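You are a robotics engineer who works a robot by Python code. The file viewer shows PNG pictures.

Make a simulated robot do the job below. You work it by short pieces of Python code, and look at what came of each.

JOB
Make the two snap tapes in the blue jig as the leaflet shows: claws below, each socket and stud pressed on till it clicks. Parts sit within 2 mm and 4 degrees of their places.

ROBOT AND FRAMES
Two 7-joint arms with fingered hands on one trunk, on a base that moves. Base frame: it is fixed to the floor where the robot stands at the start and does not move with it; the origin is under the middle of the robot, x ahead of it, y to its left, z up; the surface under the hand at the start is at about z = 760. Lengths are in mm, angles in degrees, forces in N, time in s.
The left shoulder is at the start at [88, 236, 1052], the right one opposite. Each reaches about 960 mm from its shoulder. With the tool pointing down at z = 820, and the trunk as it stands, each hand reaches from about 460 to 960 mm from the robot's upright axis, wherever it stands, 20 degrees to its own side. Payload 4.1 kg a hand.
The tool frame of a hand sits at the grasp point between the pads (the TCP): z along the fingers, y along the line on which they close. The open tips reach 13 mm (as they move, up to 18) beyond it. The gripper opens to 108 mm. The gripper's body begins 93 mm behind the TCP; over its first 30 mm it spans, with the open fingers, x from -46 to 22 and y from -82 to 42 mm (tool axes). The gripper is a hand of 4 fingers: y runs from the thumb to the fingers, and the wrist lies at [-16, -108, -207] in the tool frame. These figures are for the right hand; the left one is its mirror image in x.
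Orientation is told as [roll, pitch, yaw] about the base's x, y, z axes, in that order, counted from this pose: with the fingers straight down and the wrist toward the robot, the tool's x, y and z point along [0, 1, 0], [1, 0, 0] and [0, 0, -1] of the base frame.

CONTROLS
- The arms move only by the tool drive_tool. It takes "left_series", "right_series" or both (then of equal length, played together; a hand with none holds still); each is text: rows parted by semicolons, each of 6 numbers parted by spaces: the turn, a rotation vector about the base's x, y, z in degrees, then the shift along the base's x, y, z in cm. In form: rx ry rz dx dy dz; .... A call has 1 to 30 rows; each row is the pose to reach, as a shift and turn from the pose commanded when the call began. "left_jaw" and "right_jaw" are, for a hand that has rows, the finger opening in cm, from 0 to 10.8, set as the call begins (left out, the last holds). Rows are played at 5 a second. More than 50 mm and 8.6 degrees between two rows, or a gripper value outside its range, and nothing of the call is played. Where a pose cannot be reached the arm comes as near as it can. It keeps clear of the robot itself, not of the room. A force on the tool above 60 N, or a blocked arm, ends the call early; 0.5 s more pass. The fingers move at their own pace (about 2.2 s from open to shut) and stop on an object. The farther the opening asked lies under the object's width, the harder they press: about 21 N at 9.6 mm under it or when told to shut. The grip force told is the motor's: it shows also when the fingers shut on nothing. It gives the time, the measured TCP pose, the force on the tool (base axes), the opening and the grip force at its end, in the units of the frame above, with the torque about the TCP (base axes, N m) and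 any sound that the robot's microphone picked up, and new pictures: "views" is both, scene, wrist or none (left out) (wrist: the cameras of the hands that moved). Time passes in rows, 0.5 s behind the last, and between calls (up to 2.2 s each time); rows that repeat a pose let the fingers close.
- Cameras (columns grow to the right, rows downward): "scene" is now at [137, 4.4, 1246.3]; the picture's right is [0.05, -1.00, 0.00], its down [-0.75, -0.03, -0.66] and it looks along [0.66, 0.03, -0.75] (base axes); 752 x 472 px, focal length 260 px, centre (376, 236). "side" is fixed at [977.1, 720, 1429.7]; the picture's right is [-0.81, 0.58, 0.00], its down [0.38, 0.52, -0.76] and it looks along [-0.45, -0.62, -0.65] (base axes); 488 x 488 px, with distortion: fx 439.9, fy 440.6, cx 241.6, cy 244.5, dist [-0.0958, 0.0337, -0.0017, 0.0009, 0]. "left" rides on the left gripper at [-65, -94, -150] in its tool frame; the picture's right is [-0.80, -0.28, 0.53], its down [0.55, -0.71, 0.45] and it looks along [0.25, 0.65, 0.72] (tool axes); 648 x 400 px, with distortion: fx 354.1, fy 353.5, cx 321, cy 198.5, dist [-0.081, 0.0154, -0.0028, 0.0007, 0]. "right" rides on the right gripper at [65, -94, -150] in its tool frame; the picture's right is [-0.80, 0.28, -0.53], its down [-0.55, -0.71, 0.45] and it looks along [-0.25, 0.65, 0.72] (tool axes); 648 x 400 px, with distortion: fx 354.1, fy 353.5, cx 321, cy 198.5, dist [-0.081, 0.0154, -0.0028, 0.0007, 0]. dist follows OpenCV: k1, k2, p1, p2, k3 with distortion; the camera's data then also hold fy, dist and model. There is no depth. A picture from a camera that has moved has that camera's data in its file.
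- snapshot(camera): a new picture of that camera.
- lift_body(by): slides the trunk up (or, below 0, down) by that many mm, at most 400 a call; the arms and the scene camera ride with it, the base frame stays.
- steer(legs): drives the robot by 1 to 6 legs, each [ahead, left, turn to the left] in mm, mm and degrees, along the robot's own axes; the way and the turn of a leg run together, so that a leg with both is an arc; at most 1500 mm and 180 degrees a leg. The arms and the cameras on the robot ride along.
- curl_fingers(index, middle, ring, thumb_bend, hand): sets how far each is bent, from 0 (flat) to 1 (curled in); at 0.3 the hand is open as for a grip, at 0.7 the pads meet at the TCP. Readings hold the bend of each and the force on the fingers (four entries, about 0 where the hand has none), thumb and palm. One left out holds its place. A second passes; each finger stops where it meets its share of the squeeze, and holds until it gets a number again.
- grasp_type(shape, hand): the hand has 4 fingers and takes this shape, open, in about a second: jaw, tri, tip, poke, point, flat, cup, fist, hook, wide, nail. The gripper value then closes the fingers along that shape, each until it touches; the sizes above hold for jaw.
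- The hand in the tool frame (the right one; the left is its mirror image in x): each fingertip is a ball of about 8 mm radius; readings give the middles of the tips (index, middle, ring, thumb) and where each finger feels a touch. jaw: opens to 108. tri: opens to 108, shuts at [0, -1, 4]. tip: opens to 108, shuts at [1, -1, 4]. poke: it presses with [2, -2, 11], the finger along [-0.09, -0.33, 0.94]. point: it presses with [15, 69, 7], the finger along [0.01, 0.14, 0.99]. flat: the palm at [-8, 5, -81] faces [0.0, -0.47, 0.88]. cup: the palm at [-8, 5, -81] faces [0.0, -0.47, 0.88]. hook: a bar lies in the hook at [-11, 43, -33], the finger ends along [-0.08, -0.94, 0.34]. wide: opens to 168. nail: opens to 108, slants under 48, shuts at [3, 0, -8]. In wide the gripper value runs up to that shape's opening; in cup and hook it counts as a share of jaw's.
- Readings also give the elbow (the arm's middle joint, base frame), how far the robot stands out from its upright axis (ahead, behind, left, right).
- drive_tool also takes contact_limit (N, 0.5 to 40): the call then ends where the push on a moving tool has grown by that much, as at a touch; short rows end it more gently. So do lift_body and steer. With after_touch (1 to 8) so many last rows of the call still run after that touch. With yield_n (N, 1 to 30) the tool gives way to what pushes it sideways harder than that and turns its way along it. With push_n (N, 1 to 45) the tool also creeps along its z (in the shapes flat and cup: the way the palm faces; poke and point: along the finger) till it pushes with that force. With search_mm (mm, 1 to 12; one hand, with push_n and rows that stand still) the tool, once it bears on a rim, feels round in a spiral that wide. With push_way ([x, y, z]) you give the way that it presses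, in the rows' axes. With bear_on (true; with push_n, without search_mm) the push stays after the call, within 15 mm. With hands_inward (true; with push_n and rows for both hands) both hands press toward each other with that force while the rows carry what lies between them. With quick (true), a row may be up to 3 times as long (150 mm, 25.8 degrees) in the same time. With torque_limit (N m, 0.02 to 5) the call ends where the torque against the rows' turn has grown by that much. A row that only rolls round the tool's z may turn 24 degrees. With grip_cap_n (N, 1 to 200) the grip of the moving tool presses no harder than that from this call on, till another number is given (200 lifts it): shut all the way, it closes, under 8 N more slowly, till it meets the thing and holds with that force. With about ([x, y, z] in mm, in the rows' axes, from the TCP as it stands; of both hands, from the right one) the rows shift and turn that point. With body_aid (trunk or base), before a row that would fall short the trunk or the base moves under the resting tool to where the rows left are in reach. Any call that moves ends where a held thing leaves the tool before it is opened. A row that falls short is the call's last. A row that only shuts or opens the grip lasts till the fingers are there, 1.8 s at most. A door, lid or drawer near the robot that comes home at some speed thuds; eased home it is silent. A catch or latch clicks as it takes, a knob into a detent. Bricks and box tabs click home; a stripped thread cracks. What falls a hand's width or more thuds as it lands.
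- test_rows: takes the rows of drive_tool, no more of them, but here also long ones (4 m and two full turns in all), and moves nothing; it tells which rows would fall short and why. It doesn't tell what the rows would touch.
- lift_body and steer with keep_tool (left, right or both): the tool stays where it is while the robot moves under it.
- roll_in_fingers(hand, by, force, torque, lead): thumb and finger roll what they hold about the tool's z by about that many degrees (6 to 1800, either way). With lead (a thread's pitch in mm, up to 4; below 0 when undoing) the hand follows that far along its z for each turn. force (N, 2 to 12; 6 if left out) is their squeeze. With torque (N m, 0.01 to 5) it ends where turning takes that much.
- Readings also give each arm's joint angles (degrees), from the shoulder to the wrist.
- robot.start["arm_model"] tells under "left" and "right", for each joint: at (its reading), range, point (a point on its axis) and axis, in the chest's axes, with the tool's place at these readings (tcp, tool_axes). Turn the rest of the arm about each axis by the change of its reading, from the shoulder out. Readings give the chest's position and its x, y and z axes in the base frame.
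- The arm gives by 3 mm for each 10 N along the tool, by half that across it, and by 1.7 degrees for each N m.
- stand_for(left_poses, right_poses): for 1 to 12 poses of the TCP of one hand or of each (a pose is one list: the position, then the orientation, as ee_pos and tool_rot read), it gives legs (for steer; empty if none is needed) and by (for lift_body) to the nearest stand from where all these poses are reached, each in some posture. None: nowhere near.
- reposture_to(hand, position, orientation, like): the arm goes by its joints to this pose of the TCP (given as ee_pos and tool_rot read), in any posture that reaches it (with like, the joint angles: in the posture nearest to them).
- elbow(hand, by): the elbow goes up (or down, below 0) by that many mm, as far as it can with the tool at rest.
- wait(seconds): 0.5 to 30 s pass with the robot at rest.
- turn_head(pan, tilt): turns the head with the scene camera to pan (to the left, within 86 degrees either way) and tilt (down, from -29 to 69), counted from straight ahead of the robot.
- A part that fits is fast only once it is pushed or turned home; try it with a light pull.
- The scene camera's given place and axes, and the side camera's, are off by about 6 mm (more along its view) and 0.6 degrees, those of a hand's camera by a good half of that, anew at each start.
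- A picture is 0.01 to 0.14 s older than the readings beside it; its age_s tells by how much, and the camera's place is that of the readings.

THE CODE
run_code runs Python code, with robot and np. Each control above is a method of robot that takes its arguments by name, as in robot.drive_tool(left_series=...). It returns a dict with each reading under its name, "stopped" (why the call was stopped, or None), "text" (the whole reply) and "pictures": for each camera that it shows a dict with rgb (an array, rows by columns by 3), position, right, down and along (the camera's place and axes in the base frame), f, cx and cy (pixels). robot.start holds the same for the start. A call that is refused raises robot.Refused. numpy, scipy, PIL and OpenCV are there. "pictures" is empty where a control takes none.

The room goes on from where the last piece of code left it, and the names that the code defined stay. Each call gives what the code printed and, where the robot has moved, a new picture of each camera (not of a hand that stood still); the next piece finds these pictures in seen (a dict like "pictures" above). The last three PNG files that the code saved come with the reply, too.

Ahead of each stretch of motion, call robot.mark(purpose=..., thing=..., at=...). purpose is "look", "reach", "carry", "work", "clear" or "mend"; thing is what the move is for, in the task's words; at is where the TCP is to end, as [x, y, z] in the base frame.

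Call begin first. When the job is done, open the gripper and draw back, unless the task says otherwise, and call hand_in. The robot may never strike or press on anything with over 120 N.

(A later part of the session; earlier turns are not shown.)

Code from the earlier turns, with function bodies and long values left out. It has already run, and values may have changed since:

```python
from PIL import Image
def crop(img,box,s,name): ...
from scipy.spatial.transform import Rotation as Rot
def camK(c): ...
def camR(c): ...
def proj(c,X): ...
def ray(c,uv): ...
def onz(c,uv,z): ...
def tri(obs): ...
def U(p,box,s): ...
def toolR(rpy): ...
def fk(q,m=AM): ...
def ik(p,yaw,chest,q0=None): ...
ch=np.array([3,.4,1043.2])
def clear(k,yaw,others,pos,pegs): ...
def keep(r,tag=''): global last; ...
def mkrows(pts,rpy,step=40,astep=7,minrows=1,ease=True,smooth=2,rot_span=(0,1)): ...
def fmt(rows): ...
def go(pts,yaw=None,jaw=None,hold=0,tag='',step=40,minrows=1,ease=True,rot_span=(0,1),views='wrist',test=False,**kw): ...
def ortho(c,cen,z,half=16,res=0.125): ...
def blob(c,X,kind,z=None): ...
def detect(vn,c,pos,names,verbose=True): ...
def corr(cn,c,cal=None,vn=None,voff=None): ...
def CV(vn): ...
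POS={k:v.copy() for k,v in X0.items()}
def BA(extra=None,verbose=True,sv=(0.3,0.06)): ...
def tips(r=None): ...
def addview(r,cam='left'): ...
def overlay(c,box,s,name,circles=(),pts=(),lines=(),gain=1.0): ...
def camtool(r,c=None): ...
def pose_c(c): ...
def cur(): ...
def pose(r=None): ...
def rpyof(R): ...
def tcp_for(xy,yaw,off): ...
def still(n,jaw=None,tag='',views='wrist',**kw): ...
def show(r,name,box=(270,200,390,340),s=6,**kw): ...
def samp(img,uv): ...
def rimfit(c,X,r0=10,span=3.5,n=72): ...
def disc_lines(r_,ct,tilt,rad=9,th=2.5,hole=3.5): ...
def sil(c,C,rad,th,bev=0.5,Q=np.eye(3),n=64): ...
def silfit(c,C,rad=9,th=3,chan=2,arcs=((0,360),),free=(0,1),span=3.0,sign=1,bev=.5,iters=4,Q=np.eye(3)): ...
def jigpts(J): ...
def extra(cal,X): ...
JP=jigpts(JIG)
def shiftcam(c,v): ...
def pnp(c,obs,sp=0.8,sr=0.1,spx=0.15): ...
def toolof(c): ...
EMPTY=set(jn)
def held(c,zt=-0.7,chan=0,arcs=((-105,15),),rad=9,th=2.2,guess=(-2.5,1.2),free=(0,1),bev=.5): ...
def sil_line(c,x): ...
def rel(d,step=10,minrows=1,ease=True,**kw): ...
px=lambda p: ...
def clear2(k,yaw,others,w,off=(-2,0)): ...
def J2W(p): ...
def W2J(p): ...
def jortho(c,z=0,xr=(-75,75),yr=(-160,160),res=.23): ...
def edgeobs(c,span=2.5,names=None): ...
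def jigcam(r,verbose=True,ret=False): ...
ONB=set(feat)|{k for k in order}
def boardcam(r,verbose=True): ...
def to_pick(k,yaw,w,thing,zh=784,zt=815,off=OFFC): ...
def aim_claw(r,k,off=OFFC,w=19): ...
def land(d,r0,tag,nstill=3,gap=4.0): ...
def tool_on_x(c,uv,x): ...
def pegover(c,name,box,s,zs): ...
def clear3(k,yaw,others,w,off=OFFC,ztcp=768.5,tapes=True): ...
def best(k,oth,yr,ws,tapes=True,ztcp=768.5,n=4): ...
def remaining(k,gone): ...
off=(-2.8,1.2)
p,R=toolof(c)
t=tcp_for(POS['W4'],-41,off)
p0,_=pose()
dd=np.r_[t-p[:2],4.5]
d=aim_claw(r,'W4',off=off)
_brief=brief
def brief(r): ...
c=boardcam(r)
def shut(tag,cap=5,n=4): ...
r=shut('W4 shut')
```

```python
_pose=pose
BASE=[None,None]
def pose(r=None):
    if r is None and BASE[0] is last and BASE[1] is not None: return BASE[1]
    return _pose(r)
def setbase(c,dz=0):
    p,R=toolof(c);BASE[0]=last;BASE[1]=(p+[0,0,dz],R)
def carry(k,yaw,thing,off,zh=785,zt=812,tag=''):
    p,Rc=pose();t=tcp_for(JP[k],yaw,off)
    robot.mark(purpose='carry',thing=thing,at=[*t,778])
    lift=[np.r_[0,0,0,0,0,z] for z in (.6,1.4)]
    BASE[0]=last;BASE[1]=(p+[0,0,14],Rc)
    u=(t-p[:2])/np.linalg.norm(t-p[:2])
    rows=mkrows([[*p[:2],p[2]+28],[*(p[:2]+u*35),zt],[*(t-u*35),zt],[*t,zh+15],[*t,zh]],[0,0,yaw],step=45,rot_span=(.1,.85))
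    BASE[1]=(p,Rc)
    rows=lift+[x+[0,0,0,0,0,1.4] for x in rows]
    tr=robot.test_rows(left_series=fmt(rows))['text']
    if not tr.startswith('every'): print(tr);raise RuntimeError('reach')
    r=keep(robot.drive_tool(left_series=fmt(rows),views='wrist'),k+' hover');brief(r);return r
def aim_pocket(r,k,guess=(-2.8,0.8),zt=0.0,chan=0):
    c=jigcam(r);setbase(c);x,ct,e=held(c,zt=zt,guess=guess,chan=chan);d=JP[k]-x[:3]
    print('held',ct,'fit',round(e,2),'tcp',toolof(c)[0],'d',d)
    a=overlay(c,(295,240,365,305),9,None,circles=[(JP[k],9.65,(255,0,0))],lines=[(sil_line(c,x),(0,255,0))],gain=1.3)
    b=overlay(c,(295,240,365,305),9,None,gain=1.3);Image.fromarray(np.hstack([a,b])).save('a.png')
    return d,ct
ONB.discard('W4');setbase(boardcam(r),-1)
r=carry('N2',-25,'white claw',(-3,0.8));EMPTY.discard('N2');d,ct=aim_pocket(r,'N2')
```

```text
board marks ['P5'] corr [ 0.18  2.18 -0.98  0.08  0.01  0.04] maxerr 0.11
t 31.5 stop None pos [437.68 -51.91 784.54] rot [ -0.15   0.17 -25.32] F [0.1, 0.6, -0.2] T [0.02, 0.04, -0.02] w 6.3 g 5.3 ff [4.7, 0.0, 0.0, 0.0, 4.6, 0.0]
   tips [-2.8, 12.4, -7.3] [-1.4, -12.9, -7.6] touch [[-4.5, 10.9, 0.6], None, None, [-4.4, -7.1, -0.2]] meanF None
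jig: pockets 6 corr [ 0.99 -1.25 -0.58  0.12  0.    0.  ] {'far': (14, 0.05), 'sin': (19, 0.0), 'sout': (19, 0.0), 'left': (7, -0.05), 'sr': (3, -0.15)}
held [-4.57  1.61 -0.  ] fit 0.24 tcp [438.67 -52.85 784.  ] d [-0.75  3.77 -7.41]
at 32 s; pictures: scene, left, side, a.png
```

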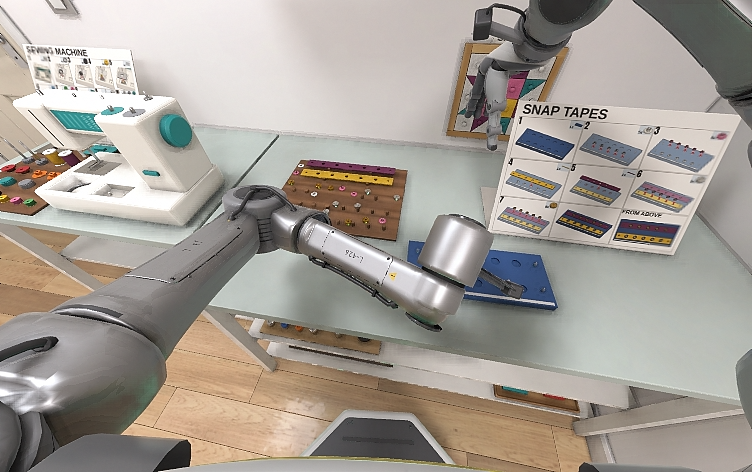

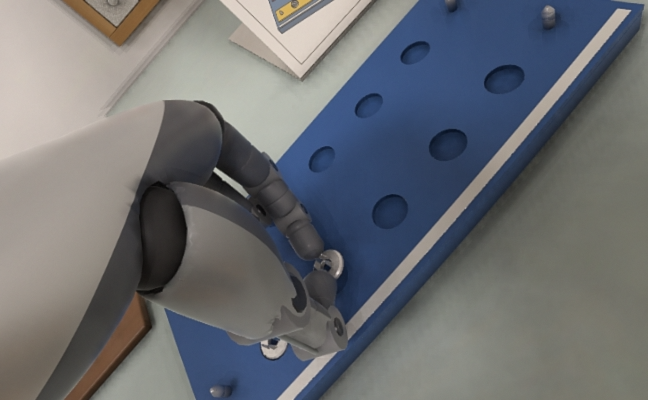

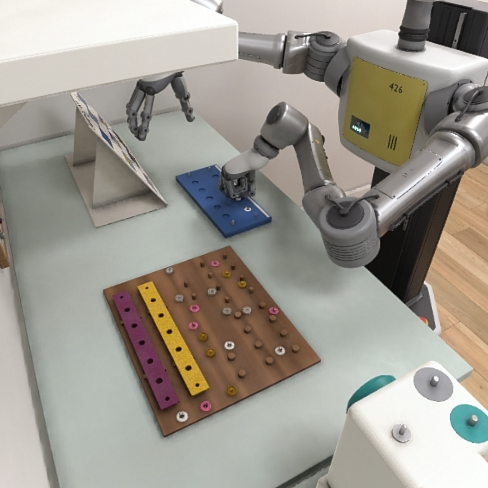

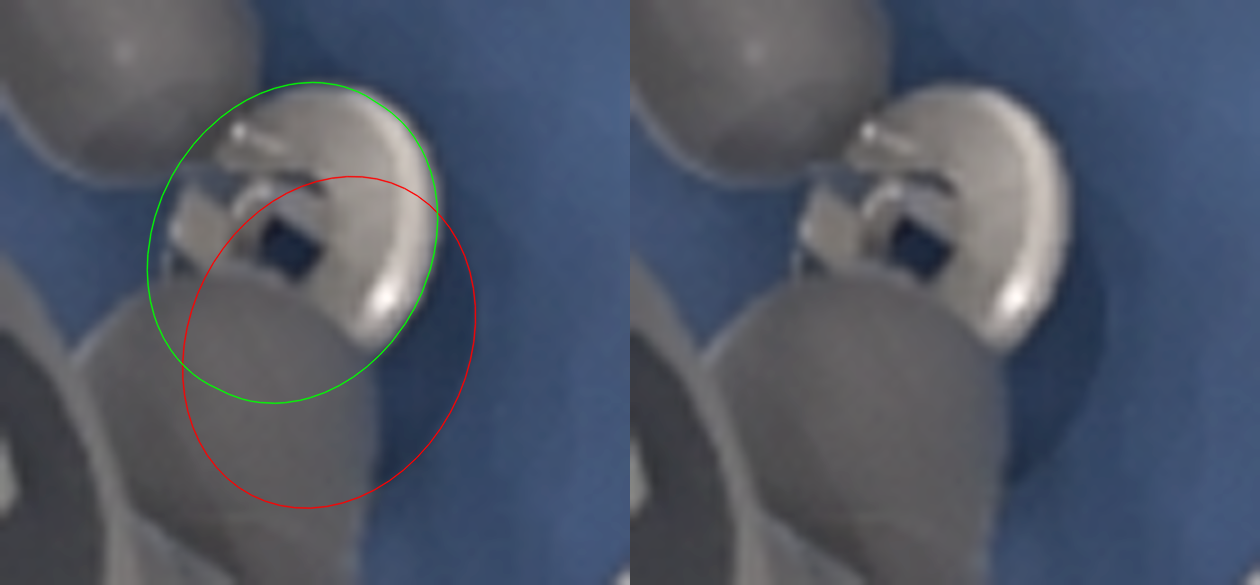

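```python
c=jigcam(r);p,R=toolof(c)
ims=[]
for ty in (-20,-10,0,10,20):
    Q=R@Rot.from_rotvec(np.radians([0,ty,0])).as_matrix()
    C=p+R@[-4.4,1.5,0];x,e=silfit(c,C,8.85,2.6,0,((-100,15),),span=4,iters=5,Q=Q,bev=.7)
    pt=sil(c,x[:3],x[3],x[4],.7,Q)[0];L=onz(c,np.vstack([pt,pt[:1]]),x[2])
    a=np.linspace(0,2*np.pi,50);H=x[:3]+np.c_[3.6*np.cos(a),3.6*np.sin(a),np.full(50,-1.3)]@Q.T
    print(ty,(x[:3]-p)@R,round(e,3))
    ims.append(overlay(c,(305,243,350,290),10,None,lines=[(L,(0,255,0)),(H,(255,255,0))],gain=1.3))
ims.append(overlay(c,(305,243,350,290),10,None,gain=1.3))
Image.fromarray(np.vstack([np.hstack(ims[:3]),np.hstack(ims[3:])])).save('a.png')
```

```text
jig: pockets 6 corr [ 0.99 -1.25 -0.58  0.12  0.    0.  ] {'far': (14, 0.05), 'sin': (19, 0.0), 'sout': (19, 0.0), 'left': (7, -0.05), 'sr': (3, -0.15)}
-20 [-6.01  0.19  0.01] 0.103
-10 [-5.22  0.99  0.  ] 0.137
0 [-4.73  1.65 -0.  ] 0.214
10 [-4.43  2.35 -0.  ] 0.194
20 [-4.37  2.91 -0.01] 0.193
at 32 s; pictures: a.png
```

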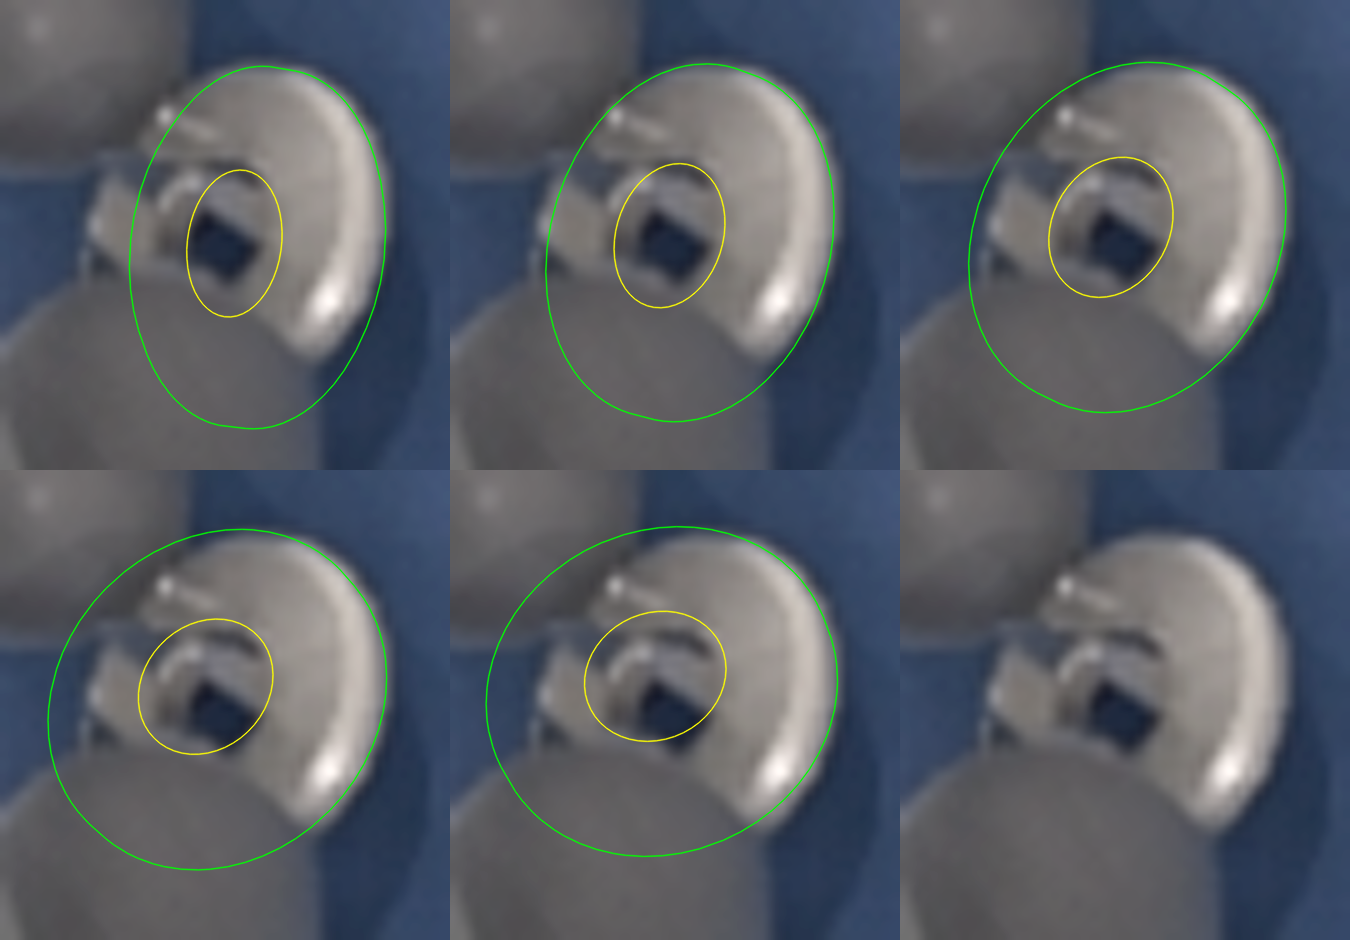

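```python
def held2(c,guess=(-3,1),zt=-0.3,chan=0,tilts=(-12,-8,-4,0,4,8)):
    p,R=toolof(c);res=[]
    for ty in tilts:
        Q=R@Rot.from_rotvec(np.radians([0,ty,0])).as_matrix()
        x,e=silfit(c,p+R@np.r_[guess,zt],8.85,2.6,chan,((-100,15),),span=4.5,iters=5,Q=Q,bev=.7);res.append((ty,x,e,Q))
    return res
def aim_pocket(r,k,guess=(-3,1),ty=0,zt=-0.3,chan=0,ztcp=778.8):
    c=jigcam(r);setbase(c);p,R=toolof(c);_,x,e,Q=held2(c,guess,zt,chan,(ty,))[0];ct=(x[:3]-p)@R
    d=np.r_[(JP[k]-x[:3])[:2],ztcp-p[2]]
    print('held',ct,'fit',round(e,2),'tcp',p,'d',d)
    pt=sil(c,x[:3],x[3],x[4],.7,Q)[0];L=onz(c,np.vstack([pt,pt[:1]]),x[2])
    a=np.linspace(0,2*np.pi,50);H=x[:3]+np.c_[3.6*np.cos(a),3.6*np.sin(a),np.full(50,-1.3)]@Q.T
    a=overlay(c,(295,240,365,305),9,None,circles=[(JP[k],9.65,(255,0,0))],lines=[(L,(0,255,0)),(H,(255,255,0))],gain=1.3)
    b=overlay(c,(295,240,365,305),9,None,gain=1.3);Image.fromarray(np.hstack([a,b])).save('a.png')
    return d,ct
def lower(d,tag):
    rows=[np.r_[0,0,0,d[0]*a/10,d[1]*a/10,d[2]*b/10] for a,b in ((.7,.35),(1,.75),(1,1),(1,1))]
    r=keep(robot.drive_tool(left_series=fmt(rows),views='wrist'),tag);brief(r);return r
d,ct=aim_pocket(r,'N2',(-5,1),-7)
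r=lower(d,'N2 low');d,ct=aim_pocket(r,'N2',ct[:2],-7)
```

```text
jig: pockets 6 corr [ 0.99 -1.25 -0.58  0.12  0.    0.  ] {'far': (14, 0.05), 'sin': (19, 0.0), 'sout': (19, 0.0), 'left': (7, -0.05), 'sr': (3, -0.15)}
held [-5.18  0.98 -0.3 ] fit 0.18 tcp [438.67 -52.85 784.  ] d [ 0.08  4.06 -5.2 ]
t 32.4 stop None pos [438.07 -49.06 780.16] rot [ -0.17   0.09 -25.32] F [-0.5, -0.3, 1.4] T [-0.02, 0.0, 0.0] w 6.3 g 4.9 ff [5.1, 0.0, 0.0, 0.1, 5.0, 0.0]
   tips [-2.8, 12.4, -7.3] [-1.4, -12.9, -7.6] touch [[-5.4, 10.1, 0.6], None, None, [-4.9, -7.3, -0.2]] meanF None
jig: pockets 6 corr [ 0.47 -0.01 -0.19  0.04  0.13 -0.08] {'far': (13, -0.0), 'sin': (18, 0.0), 'sout': (18, 0.0), 'left': (8, -0.02)}
held [-5.16  0.99 -0.3 ] fit 0.38 tcp [438.24 -49.11 779.75] d [ 0.5   0.29 -0.95]
at 32 s; pictures: scene, left, side, a.png
```

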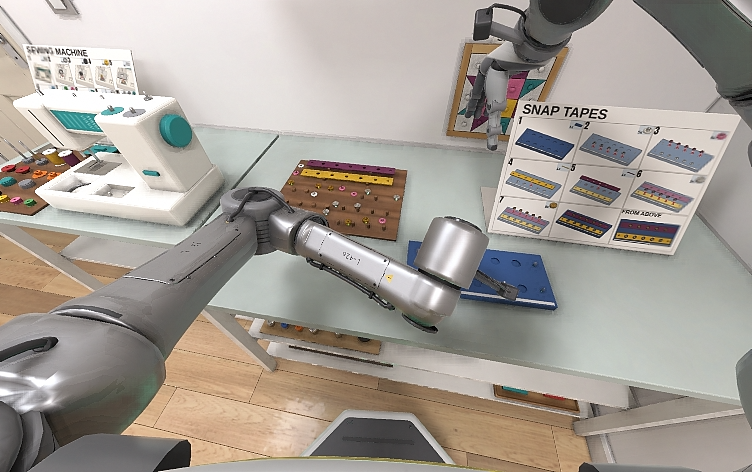

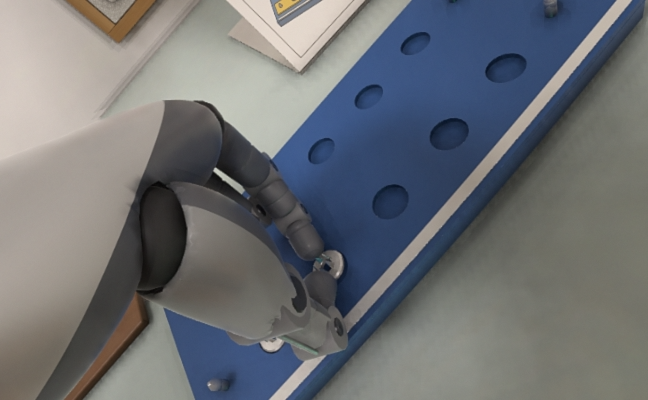

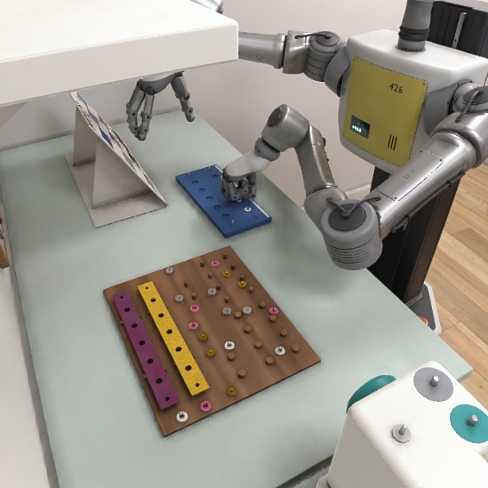

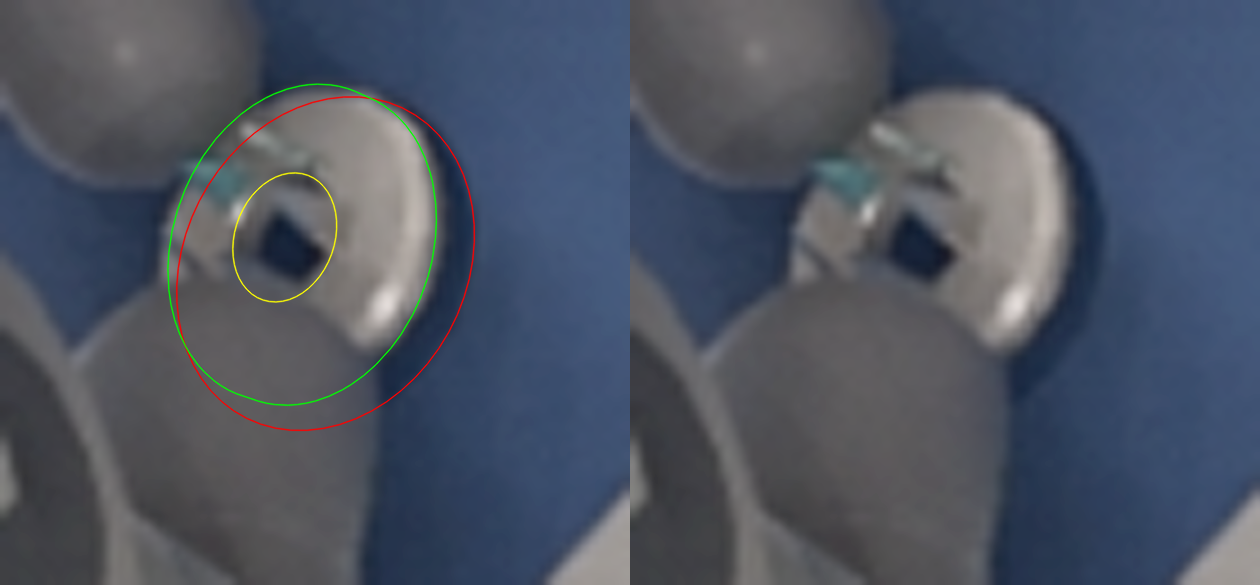

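```python
def release(k,thing,d=(0,0,0),w=19,chan=0):
    p,_=pose();robot.mark(purpose='clear',thing=thing,at=list(p+np.array(d)))
    rows=[np.r_[0,0,0,np.array(d)/10]]*3
    r=keep(robot.drive_tool(left_series=fmt(rows),left_jaw=w/10,views='wrist'),k+' open');brief(r)
    c=jigcam(r);setbase(c)
    x,e=silfit(c,JP[k]+[0,0,-1.3],8.85,2.6,chan,((-120,-5),(165,215)),bev=.7);print('seat',x[:3]-JP[k],round(e,2),'tcp',toolof(c)[0])
    a=overlay(c,(295,240,365,305),9,None,circles=[(JP[k],9.65,(255,0,0))],gain=1.3)
    b=overlay(c,(295,240,365,305),9,None,gain=1.3);Image.fromarray(np.hstack([a,b])).save('b.png')
    return r
r=rel([0.3,0.2,-1.3],minrows=1,tag='N2 set')
r=release('N2','white claw')
```

```text
t 32.8 stop None pos [438.27 -48.38 778.71] rot [ -0.3    0.22 -25.46] F [-1.6, -0.4, 2.6] T [-0.03, -0.01, 0.02] w 6.2 g 5.0 ff [6.2, 0.1, 0.0, 0.0, 5.8, 0.0]
   tips [-2.8, 12.4, -7.3] [-1.3, -12.0, -8.0] touch [[-6.5, 10.0, 1.0], None, None, [-4.6, -7.5, 0.1]] meanF None
t 34.7 stop None pos [438.99 -48.22 778.67] rot [ -0.33   0.1  -25.42] F [1.4, -0.2, 3.5] T [-0.09, -0.07, 0.0] w 21.8 g 0.0 ff [3.9, 0.0, 0.0, 0.1, 0.0, 0.1]
   tips [-2.1, 20.3, -6.5] [-1.3, -17.8, -8.7] touch [[-5.5, 18.1, 1.0], None, None, None] meanF [-0.37, -0.2, 1.75]
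jig: pockets 6 corr [ 0.35 -0.75  0.39  0.08  0.02  0.02] {'far': (13, -0.01), 'sin': (18, 0.02), 'sout': (18, 0.0), 'left': (8, -0.06)}
seat [ 0.61  0.24 -1.3 ] 0.15 tcp [439.3  -48.75 779.05]
at 35 s; pictures: scene, left, side, b.png
```

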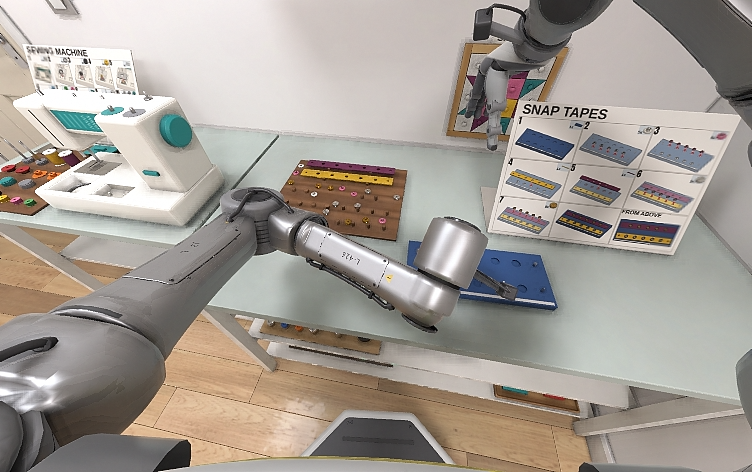

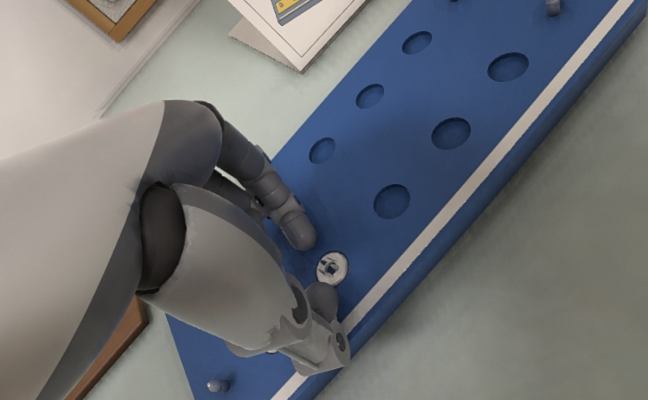

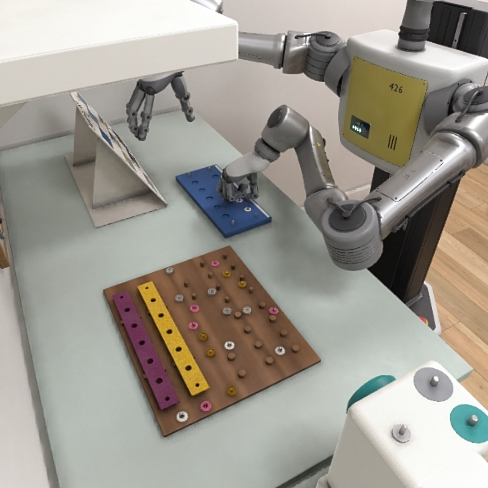

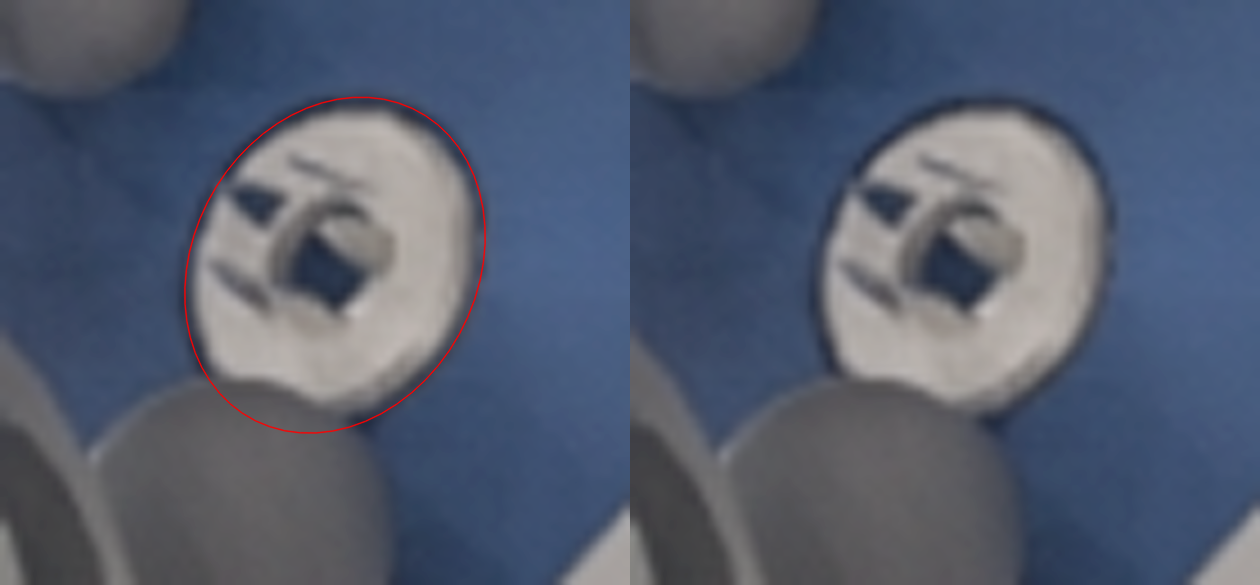

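```python
s1=CV('s1');print(onz(s1,[(181,225),(222,186),(48,207)],760))
print('wheel',tri([(CV('s0'),(134,129)),(s1,(177,130)),(CV('l0'),(133,331))]))
for uv in [(130,122),(166,100),(143,178),(178,189)]: print(uv,[onz(s1,uv,z)[0] for z in (820,900,1000)])
for k,y in (('W2',-50),('W3',-72),('W1',-23)):
    q,e,pts=ik(np.r_[POS[k][:2],775],y,ch+[0,100,0]);print(k,q,'elbow',pts[3],'wrist',pts[5])
r=to_pick('W2',-48,19,'white claw');d=aim_claw(r,'W2',off=(-2,0.5));print(r['left_elbow'])
```

```text
[[ 583.59  632.    760.  ]
 [ 749.12  596.43  760.  ]
 [ 635.78 1041.32  760.  ]]
wheel (array([678.88, 571.48, 970.13]), [array([0.3, 0.3]), array([0.5, 0.2]), array([-1.6,  0.4])])
(130, 122) [array([1024.59, 1030.1 ,  820.  ]), array([858.75, 856.84, 900.  ]), array([ 651.44,  640.26, 1000.  ])]
(166, 100) [array([1222.7 , 1014.49,  820.  ]), array([1019.88,  844.14,  900.  ]), array([ 766.36,  631.21, 1000.  ])]
(143, 178) [array([699.34, 768.47, 820.  ]), array([594.2 , 644.04, 900.  ]), array([ 462.77,  488.5 , 1000.  ])]
(178, 189) [array([656.47, 645.77, 820.  ]), array([559.32, 544.23, 900.  ]), array([ 437.89,  417.32, 1000.  ])]
W2 [ 59.86  55.77 -57.45  95.62  79.93 -54.07  -1.15] elbow [369.51 586.75 982.54] wrist [658.5  400.28 981.93]
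W3 [ 52.26  63.32 -47.18  98.77  99.39 -63.19 -33.95] elbow [322.33 631.06 981.32] wrist [630.37 478.1  981.92]
W1 [ 66.55  41.47 -54.24  59.23  71.01 -54.9    4.88] elbow [426.15 500.74 977.05] wrist [763.63 435.92 981.93]
t 38.8 stop None pos [715.6  309.38 781.83] rot [ -0.18   0.04 -47.74] F [-0.3, 1.1, -0.1] T [-0.02, 0.02, -0.01] w 19.8 g 0.1 ff [0.1, 0.1, 0.1, 0.0, 0.0, 0.1]
   tips [-1.7, 16.9, -7.3] [-1.3, -17.8, -8.7] touch None meanF None
board marks ['P1', 'P2', 'P3', 'P4', 'V4', 'V5', 'V6', 'W1', 'W2', 'Y3', 'Y4', 'Y5'] corr [0.48 0.82 0.09 0.06 0.01 0.04] maxerr 0.78
disc-map [-0.13  0.28  0.  ] fit 0.19 d [  0.54  -1.47 -14.18] tcp [716.06 310.43 781.88]
[367.8, 596.5, 1007.6]
at 39 s; pictures: scene, left, side, a.png
```

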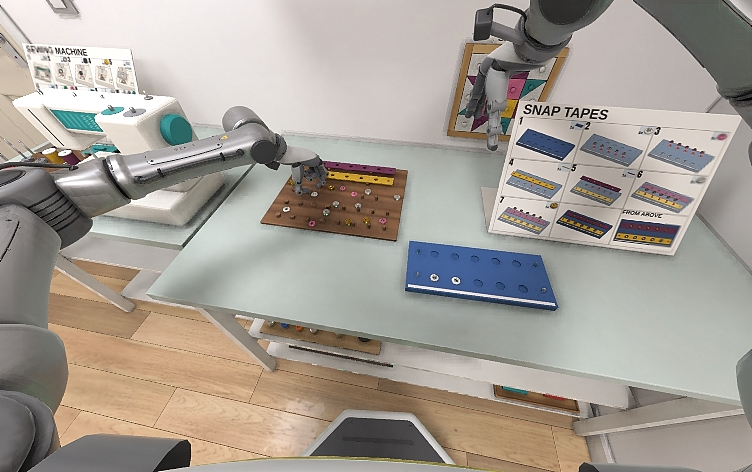

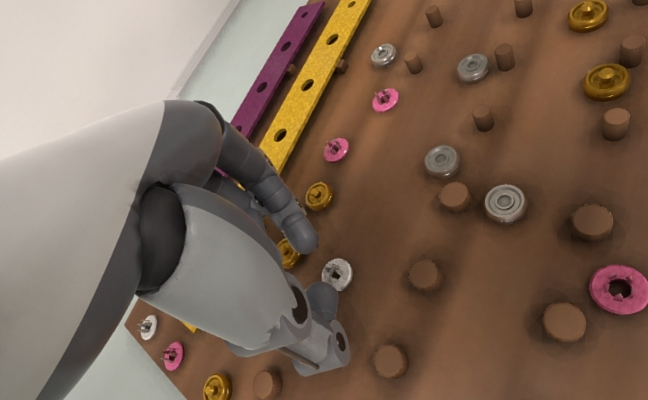

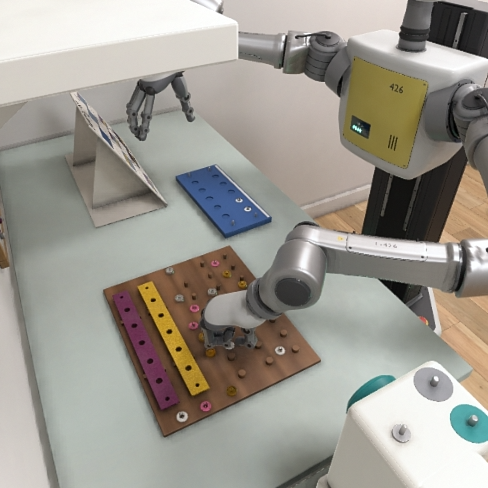

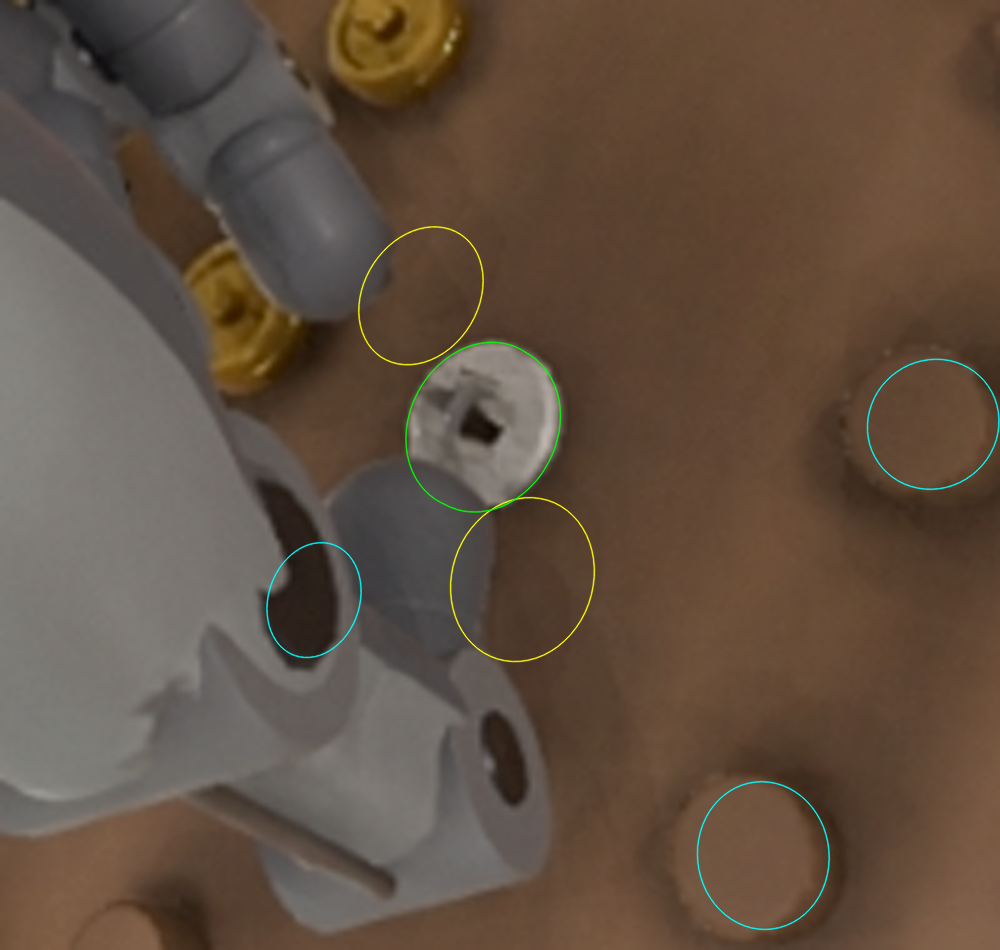

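```python
def land(d,r0,tag,nstill=3,gap=4.5):
    dz=d[2]+gap
    rows=[np.r_[0,0,0,np.array([d[0]*min(1,s*1.6),d[1]*min(1,s*1.6),dz*s])/10] for s in (.42,.8,1)]
    rows+=[rows[-1]]*nstill
    r=keep(robot.drive_tool(left_series=fmt(rows),push_n=3,views='wrist'),tag);brief(r);return r
def grab(k,d,r0,zmax=770.3):
    r=land(d,r0,k+' land');ONB.discard(k)
    c=boardcam(r);p,R=toolof(c);print('landed',p)
    ff=r['left_finger forces']
    if ff[0]+ff[4]<1: 
        r=still(3,push_n=3,tag=k+' land+');c=boardcam(r);p,R=toolof(c);print('landed',p);ff=r['left_finger forces']
    tc=[t for t in (r.get('left_touch') or []) if t]
    if p[2]>zmax or ff[0]+ff[4]<1 or any(abs(t[1])>29 for t in tc):
        show(r,'c.png');raise RuntimeError('not on the board')
    r=shut(k+' shut');show(r,'c.png',box=(290,230,370,310),s=7,gain=1.3)
    setbase(boardcam(r),-1)
    tc=r.get('left_touch')
    if not tc or not tc[0] or not tc[3] or r['left_gripper_width']<4.5: raise RuntimeError('grip?')
    return r
r=grab('W2',d,r)
r=carry('N3',-25,'white claw',(-2.8,1.0));EMPTY.discard('N3');d,ct=aim_pocket(r,'N3',ztcp=779.1)
```

```text
t 40.2 stop None pos [717.05 307.21 769.35] rot [ -0.05  -0.13 -47.74] F [0.3, -0.2, 3.0] T [-0.05, 0.01, 0.01] w 20.0 g 0.0 ff [2.9, 0.0, 0.0, 0.0, 0.0, 0.1]
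   tips [-1.6, 16.8, -8.3] [-1.3, -17.8, -8.7] touch [[-5.7, 14.4, 0.9], None, None, None] meanF [1.05, 0.28, 2.78]
board marks ['P1', 'P2', 'P3', 'W1', 'Y3', 'Y4', 'Y5'] corr [ 0.08  1.46 -1.19 -0.04  0.03  0.09] maxerr 0.87
landed [717.08 308.72 768.12]
t 42.1 stop None pos [717.69 307.66 769.18] rot [ -0.08  -0.11 -47.65] F [0.4, 0.4, 3.8] T [-0.02, 0.0, 0.01] w 9.5 g 5.1 ff [6.0, 0.0, 0.0, 0.1, 4.3, 0.0]
   tips [-2.0, 12.9, -7.6] [-1.4, -12.5, -9.0] touch [[-3.4, 10.2, -1.0], None, None, [-2.9, -8.0, -0.6]] meanF [0.35, -0.28, 2.63]
board marks ['P2', 'P3', 'V4', 'V5', 'W1', 'Y3', 'Y4', 'Y5'] corr [-0.64  0.81  0.07  0.05  0.01 -0.05] maxerr 0.82
t 46.3 stop None pos [432.79 -98.41 784.1 ] rot [  0.05   0.28 -25.37] F [-0.6, 0.2, -0.1] T [-0.01, -0.02, -0.01] w 8.9 g 3.3 ff [2.8, 0.1, 0.0, 0.0, 2.9, 0.1]
   tips [-2.2, 13.6, -6.6] [-1.4, -12.7, -9.0] touch [[-3.4, 10.5, 1.0], None, None, [-3.9, -7.1, -1.1]] meanF None
jig: pockets 4 corr [ 0.39 -0.01  0.04  0.04  0.01  0.02] {'far': (13, 0.0), 'sin': (14, 0.0), 'sout': (15, 0.0), 'left': (7, 0.0), 'right': (23, 0.04), 'sr': (3, -0.11)}
held [-3.78  1.28 -0.3 ] fit 0.12 tcp [433.14 -98.28 784.14] d [-0.02  3.6  -5.04]
at 46 s; pictures: scene, left, side, c.png, a.png
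```

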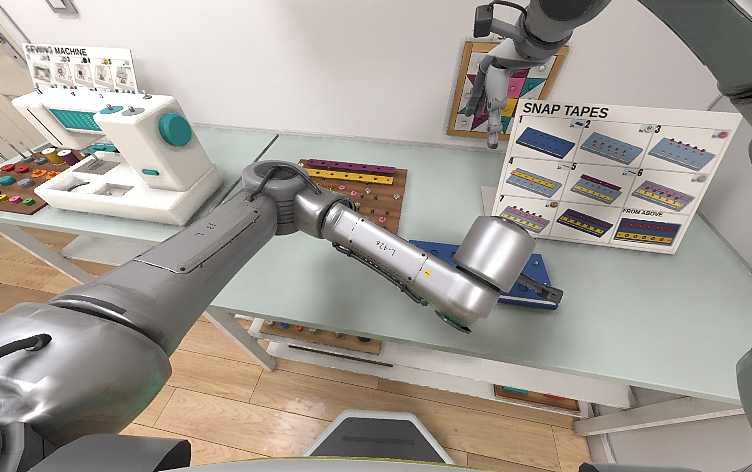

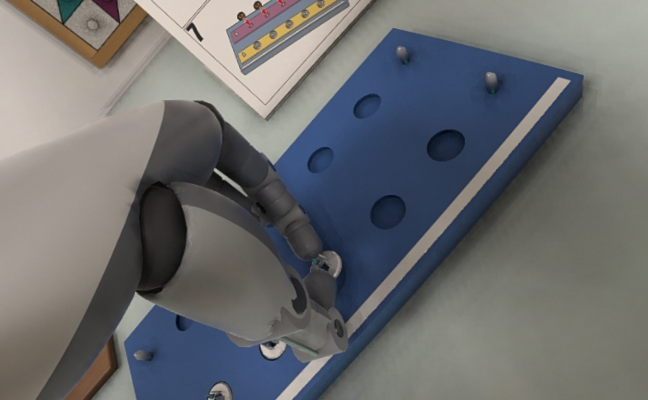

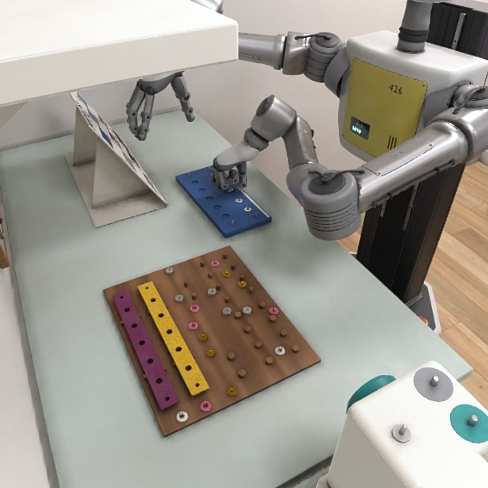

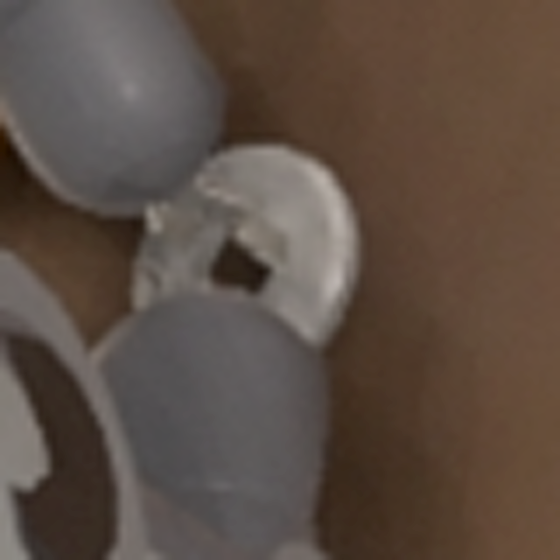

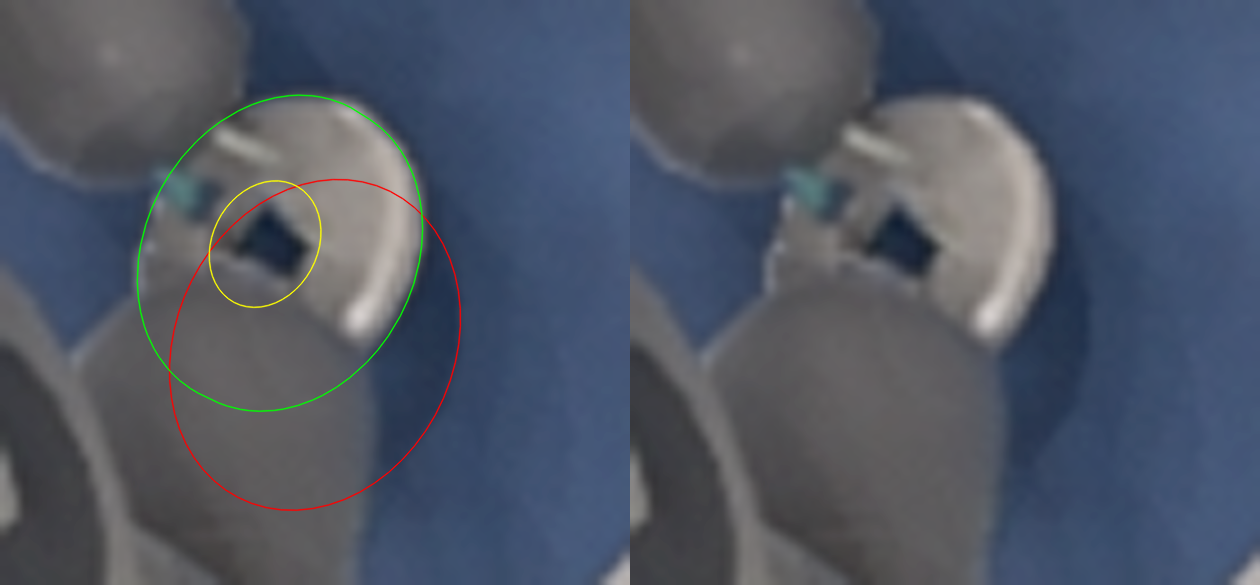

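```python
def seat(k,thing,d,ct,ty=0,chan=0,w=19,ztcp=779.0):
    r=lower(d,k+' low');d,ct=aim_pocket(r,k,ct[:2],ty,chan=chan,ztcp=ztcp)
    if np.hypot(d[0],d[1])>0.5 or d[2]<-1.0:
        r=rel([d[0],d[1],min(d[2],0)*.7],tag=k+' set');d,ct=aim_pocket(r,k,ct[:2],ty,chan=chan,ztcp=ztcp)
    if np.hypot(d[0],d[1])>0.65: raise RuntimeError('off')
    return release(k,thing,w=w,chan=chan)
r=seat('N3','white claw',d,ct)
```

```text
t 47.7 stop None pos [433.52 -94.84 779.11] rot [  0.02   0.38 -24.79] F [-0.1, 0.5, 0.3] T [0.03, -0.02, -0.02] w 8.5 g 3.3 ff [3.2, 0.1, 0.0, 0.0, 3.1, 0.0]
   tips [-2.2, 13.6, -6.6] [-1.4, -12.7, -9.0] touch [[-4.3, 8.8, 0.5], None, None, [-3.8, -6.5, -0.4]] meanF None
jig: pockets 4 corr [-0.51  0.72  0.31  0.1  -0.03 -0.05] {'far': (13, 0.03), 'sin': (14, 0.01), 'sout': (15, -0.0), 'left': (8, -0.0), 'right': (23, 0.06), 'sr': (3, -0.12)}
held [-3.77  1.3  -0.3 ] fit 0.22 tcp [433.12 -93.96 779.52] d [-0.05 -0.72 -0.52]
t 48.0 stop None pos [433.42 -94.86 779.21] rot [  0.02   0.37 -24.79] F [-0.1, -0.3, 0.2] T [0.0, 0.02, 0.03] w 8.5 g 3.3 ff [3.2, 0.0, 0.0, 0.1, 3.0, 0.0]
   tips [-2.2, 13.6, -6.6] [-1.4, -12.7, -9.0] touch [[-4.6, 9.9, 0.9], None, None, [-3.9, -6.8, -0.1]] meanF None
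jig: pockets 4 corr [-0.42  0.7   0.26  0.1  -0.03 -0.06] {'far': (13, 0.02), 'sin': (14, 0.03), 'sout': (15, 0.0), 'left': (8, 0.01), 'right': (23, 0.04), 'sr': (3, -0.12)}
held [-3.77  1.29 -0.3 ] fit 0.19 tcp [433.1  -94.01 779.56] d [-0.02 -0.68 -0.56]
Traceback (most recent call last):
  File "code46", line 8, in <module>
    r=seat('N3','white claw',d,ct)
  File "code46", line 6, in seat
    if np.hypot(d[0],d[1])>0.65: raise RuntimeError('off')
                                 ^^^^^^^^^^^^^^^^^^^^^^^^^
RuntimeError: off
at 48 s; pictures: scene, left, side, a.png
```

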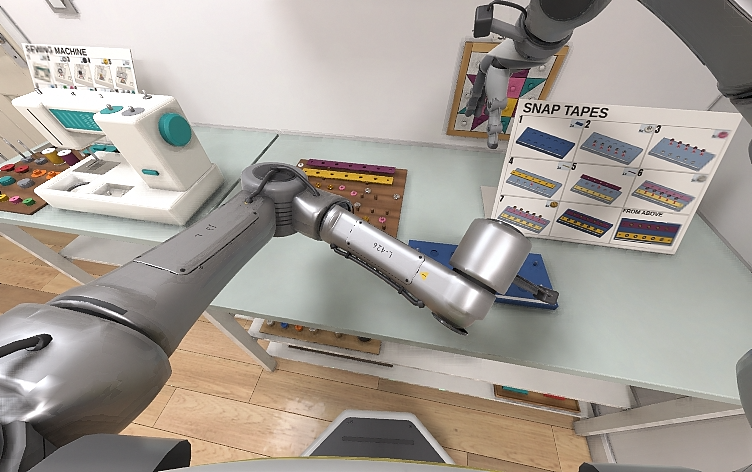

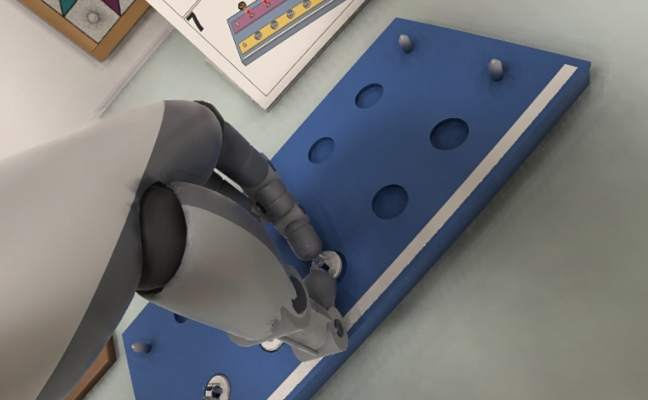

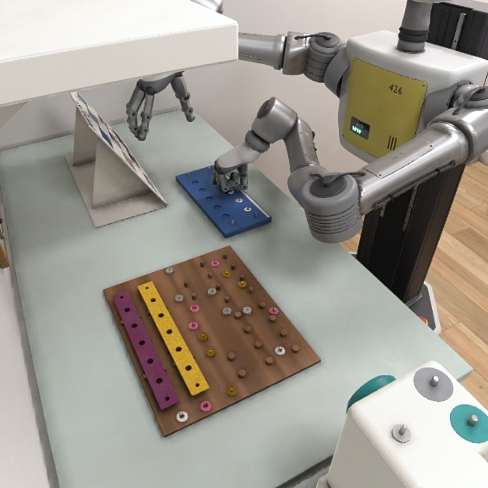

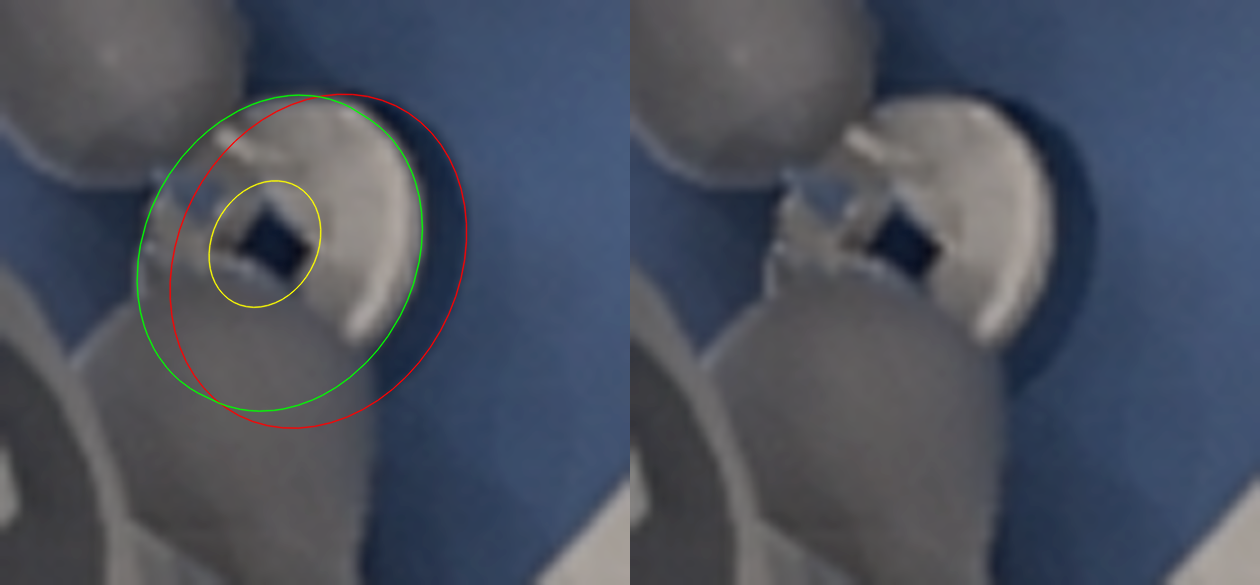

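```python
def fresh():
    s=robot.snapshot(camera='left');r=dict(last);r['pictures']=s['pictures'];return keep(r,'snap')
r=fresh();print(pose(r)[0]);d,ct=aim_pocket(r,'N3',ct[:2],ztcp=779)
```

```text
[433.42 -94.86 779.21]
jig: pockets 4 corr [-0.42  0.7   0.25  0.1  -0.03 -0.06] {'far': (13, 0.03), 'sin': (14, 0.02), 'sout': (15, -0.0), 'left': (8, -0.01), 'right': (23, 0.05), 'sr': (3, -0.15)}
held [-3.77  1.29 -0.3 ] fit 0.21 tcp [433.1  -94.   779.56] d [-0.02 -0.68 -0.56]
at 48 s; pictures: a.png
```

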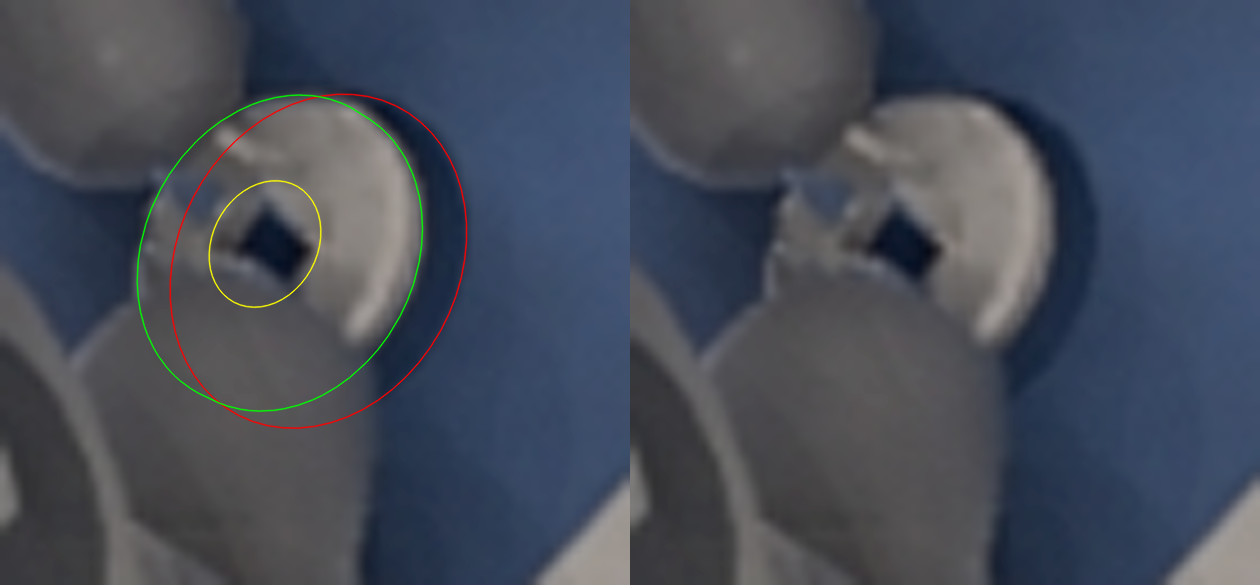

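```python
def nudge(d,tag,n=3):
    r=keep(robot.drive_tool(left_series=fmt([np.r_[0,0,0,np.array(d)/10]]*n),views='wrist'),tag);brief(r);return r
r=nudge([0,-0.1,-0.5],'N3 set2');d,ct=aim_pocket(r,'N3',ct[:2],ztcp=779)
if np.hypot(d[0],d[1])<0.5: r=release('N3','white claw')
```

```text
t 48.7 stop None pos [431.74 -93.09 778.89] rot [  0.03   0.33 -24.8 ] F [0.4, 0.6, 1.2] T [0.06, -0.03, 0.01] w 8.6 g 3.3 ff [4.0, 0.1, 0.1, 0.0, 3.3, 0.0]
   tips [-2.2, 13.6, -6.6] [-1.4, -12.7, -9.0] touch [[-2.9, 9.6, 1.5], None, None, [-4.3, -7.1, -0.2]] meanF [-0.34, -0.45, 0.89]
jig: pockets 4 corr [ 1.11 -0.95 -0.22  0.1  -0.02 -0.05] {'far': (12, 0.04), 'sin': (14, 0.0), 'sout': (15, -0.0), 'left': (8, -0.03), 'right': (23, 0.1), 'sr': (3, -0.15)}
held [-3.77  1.29 -0.3 ] fit 0.24 tcp [432.91 -93.86 778.74] d [ 0.16 -0.82  0.26]
at 49 s; pictures: scene, side, a.png
```

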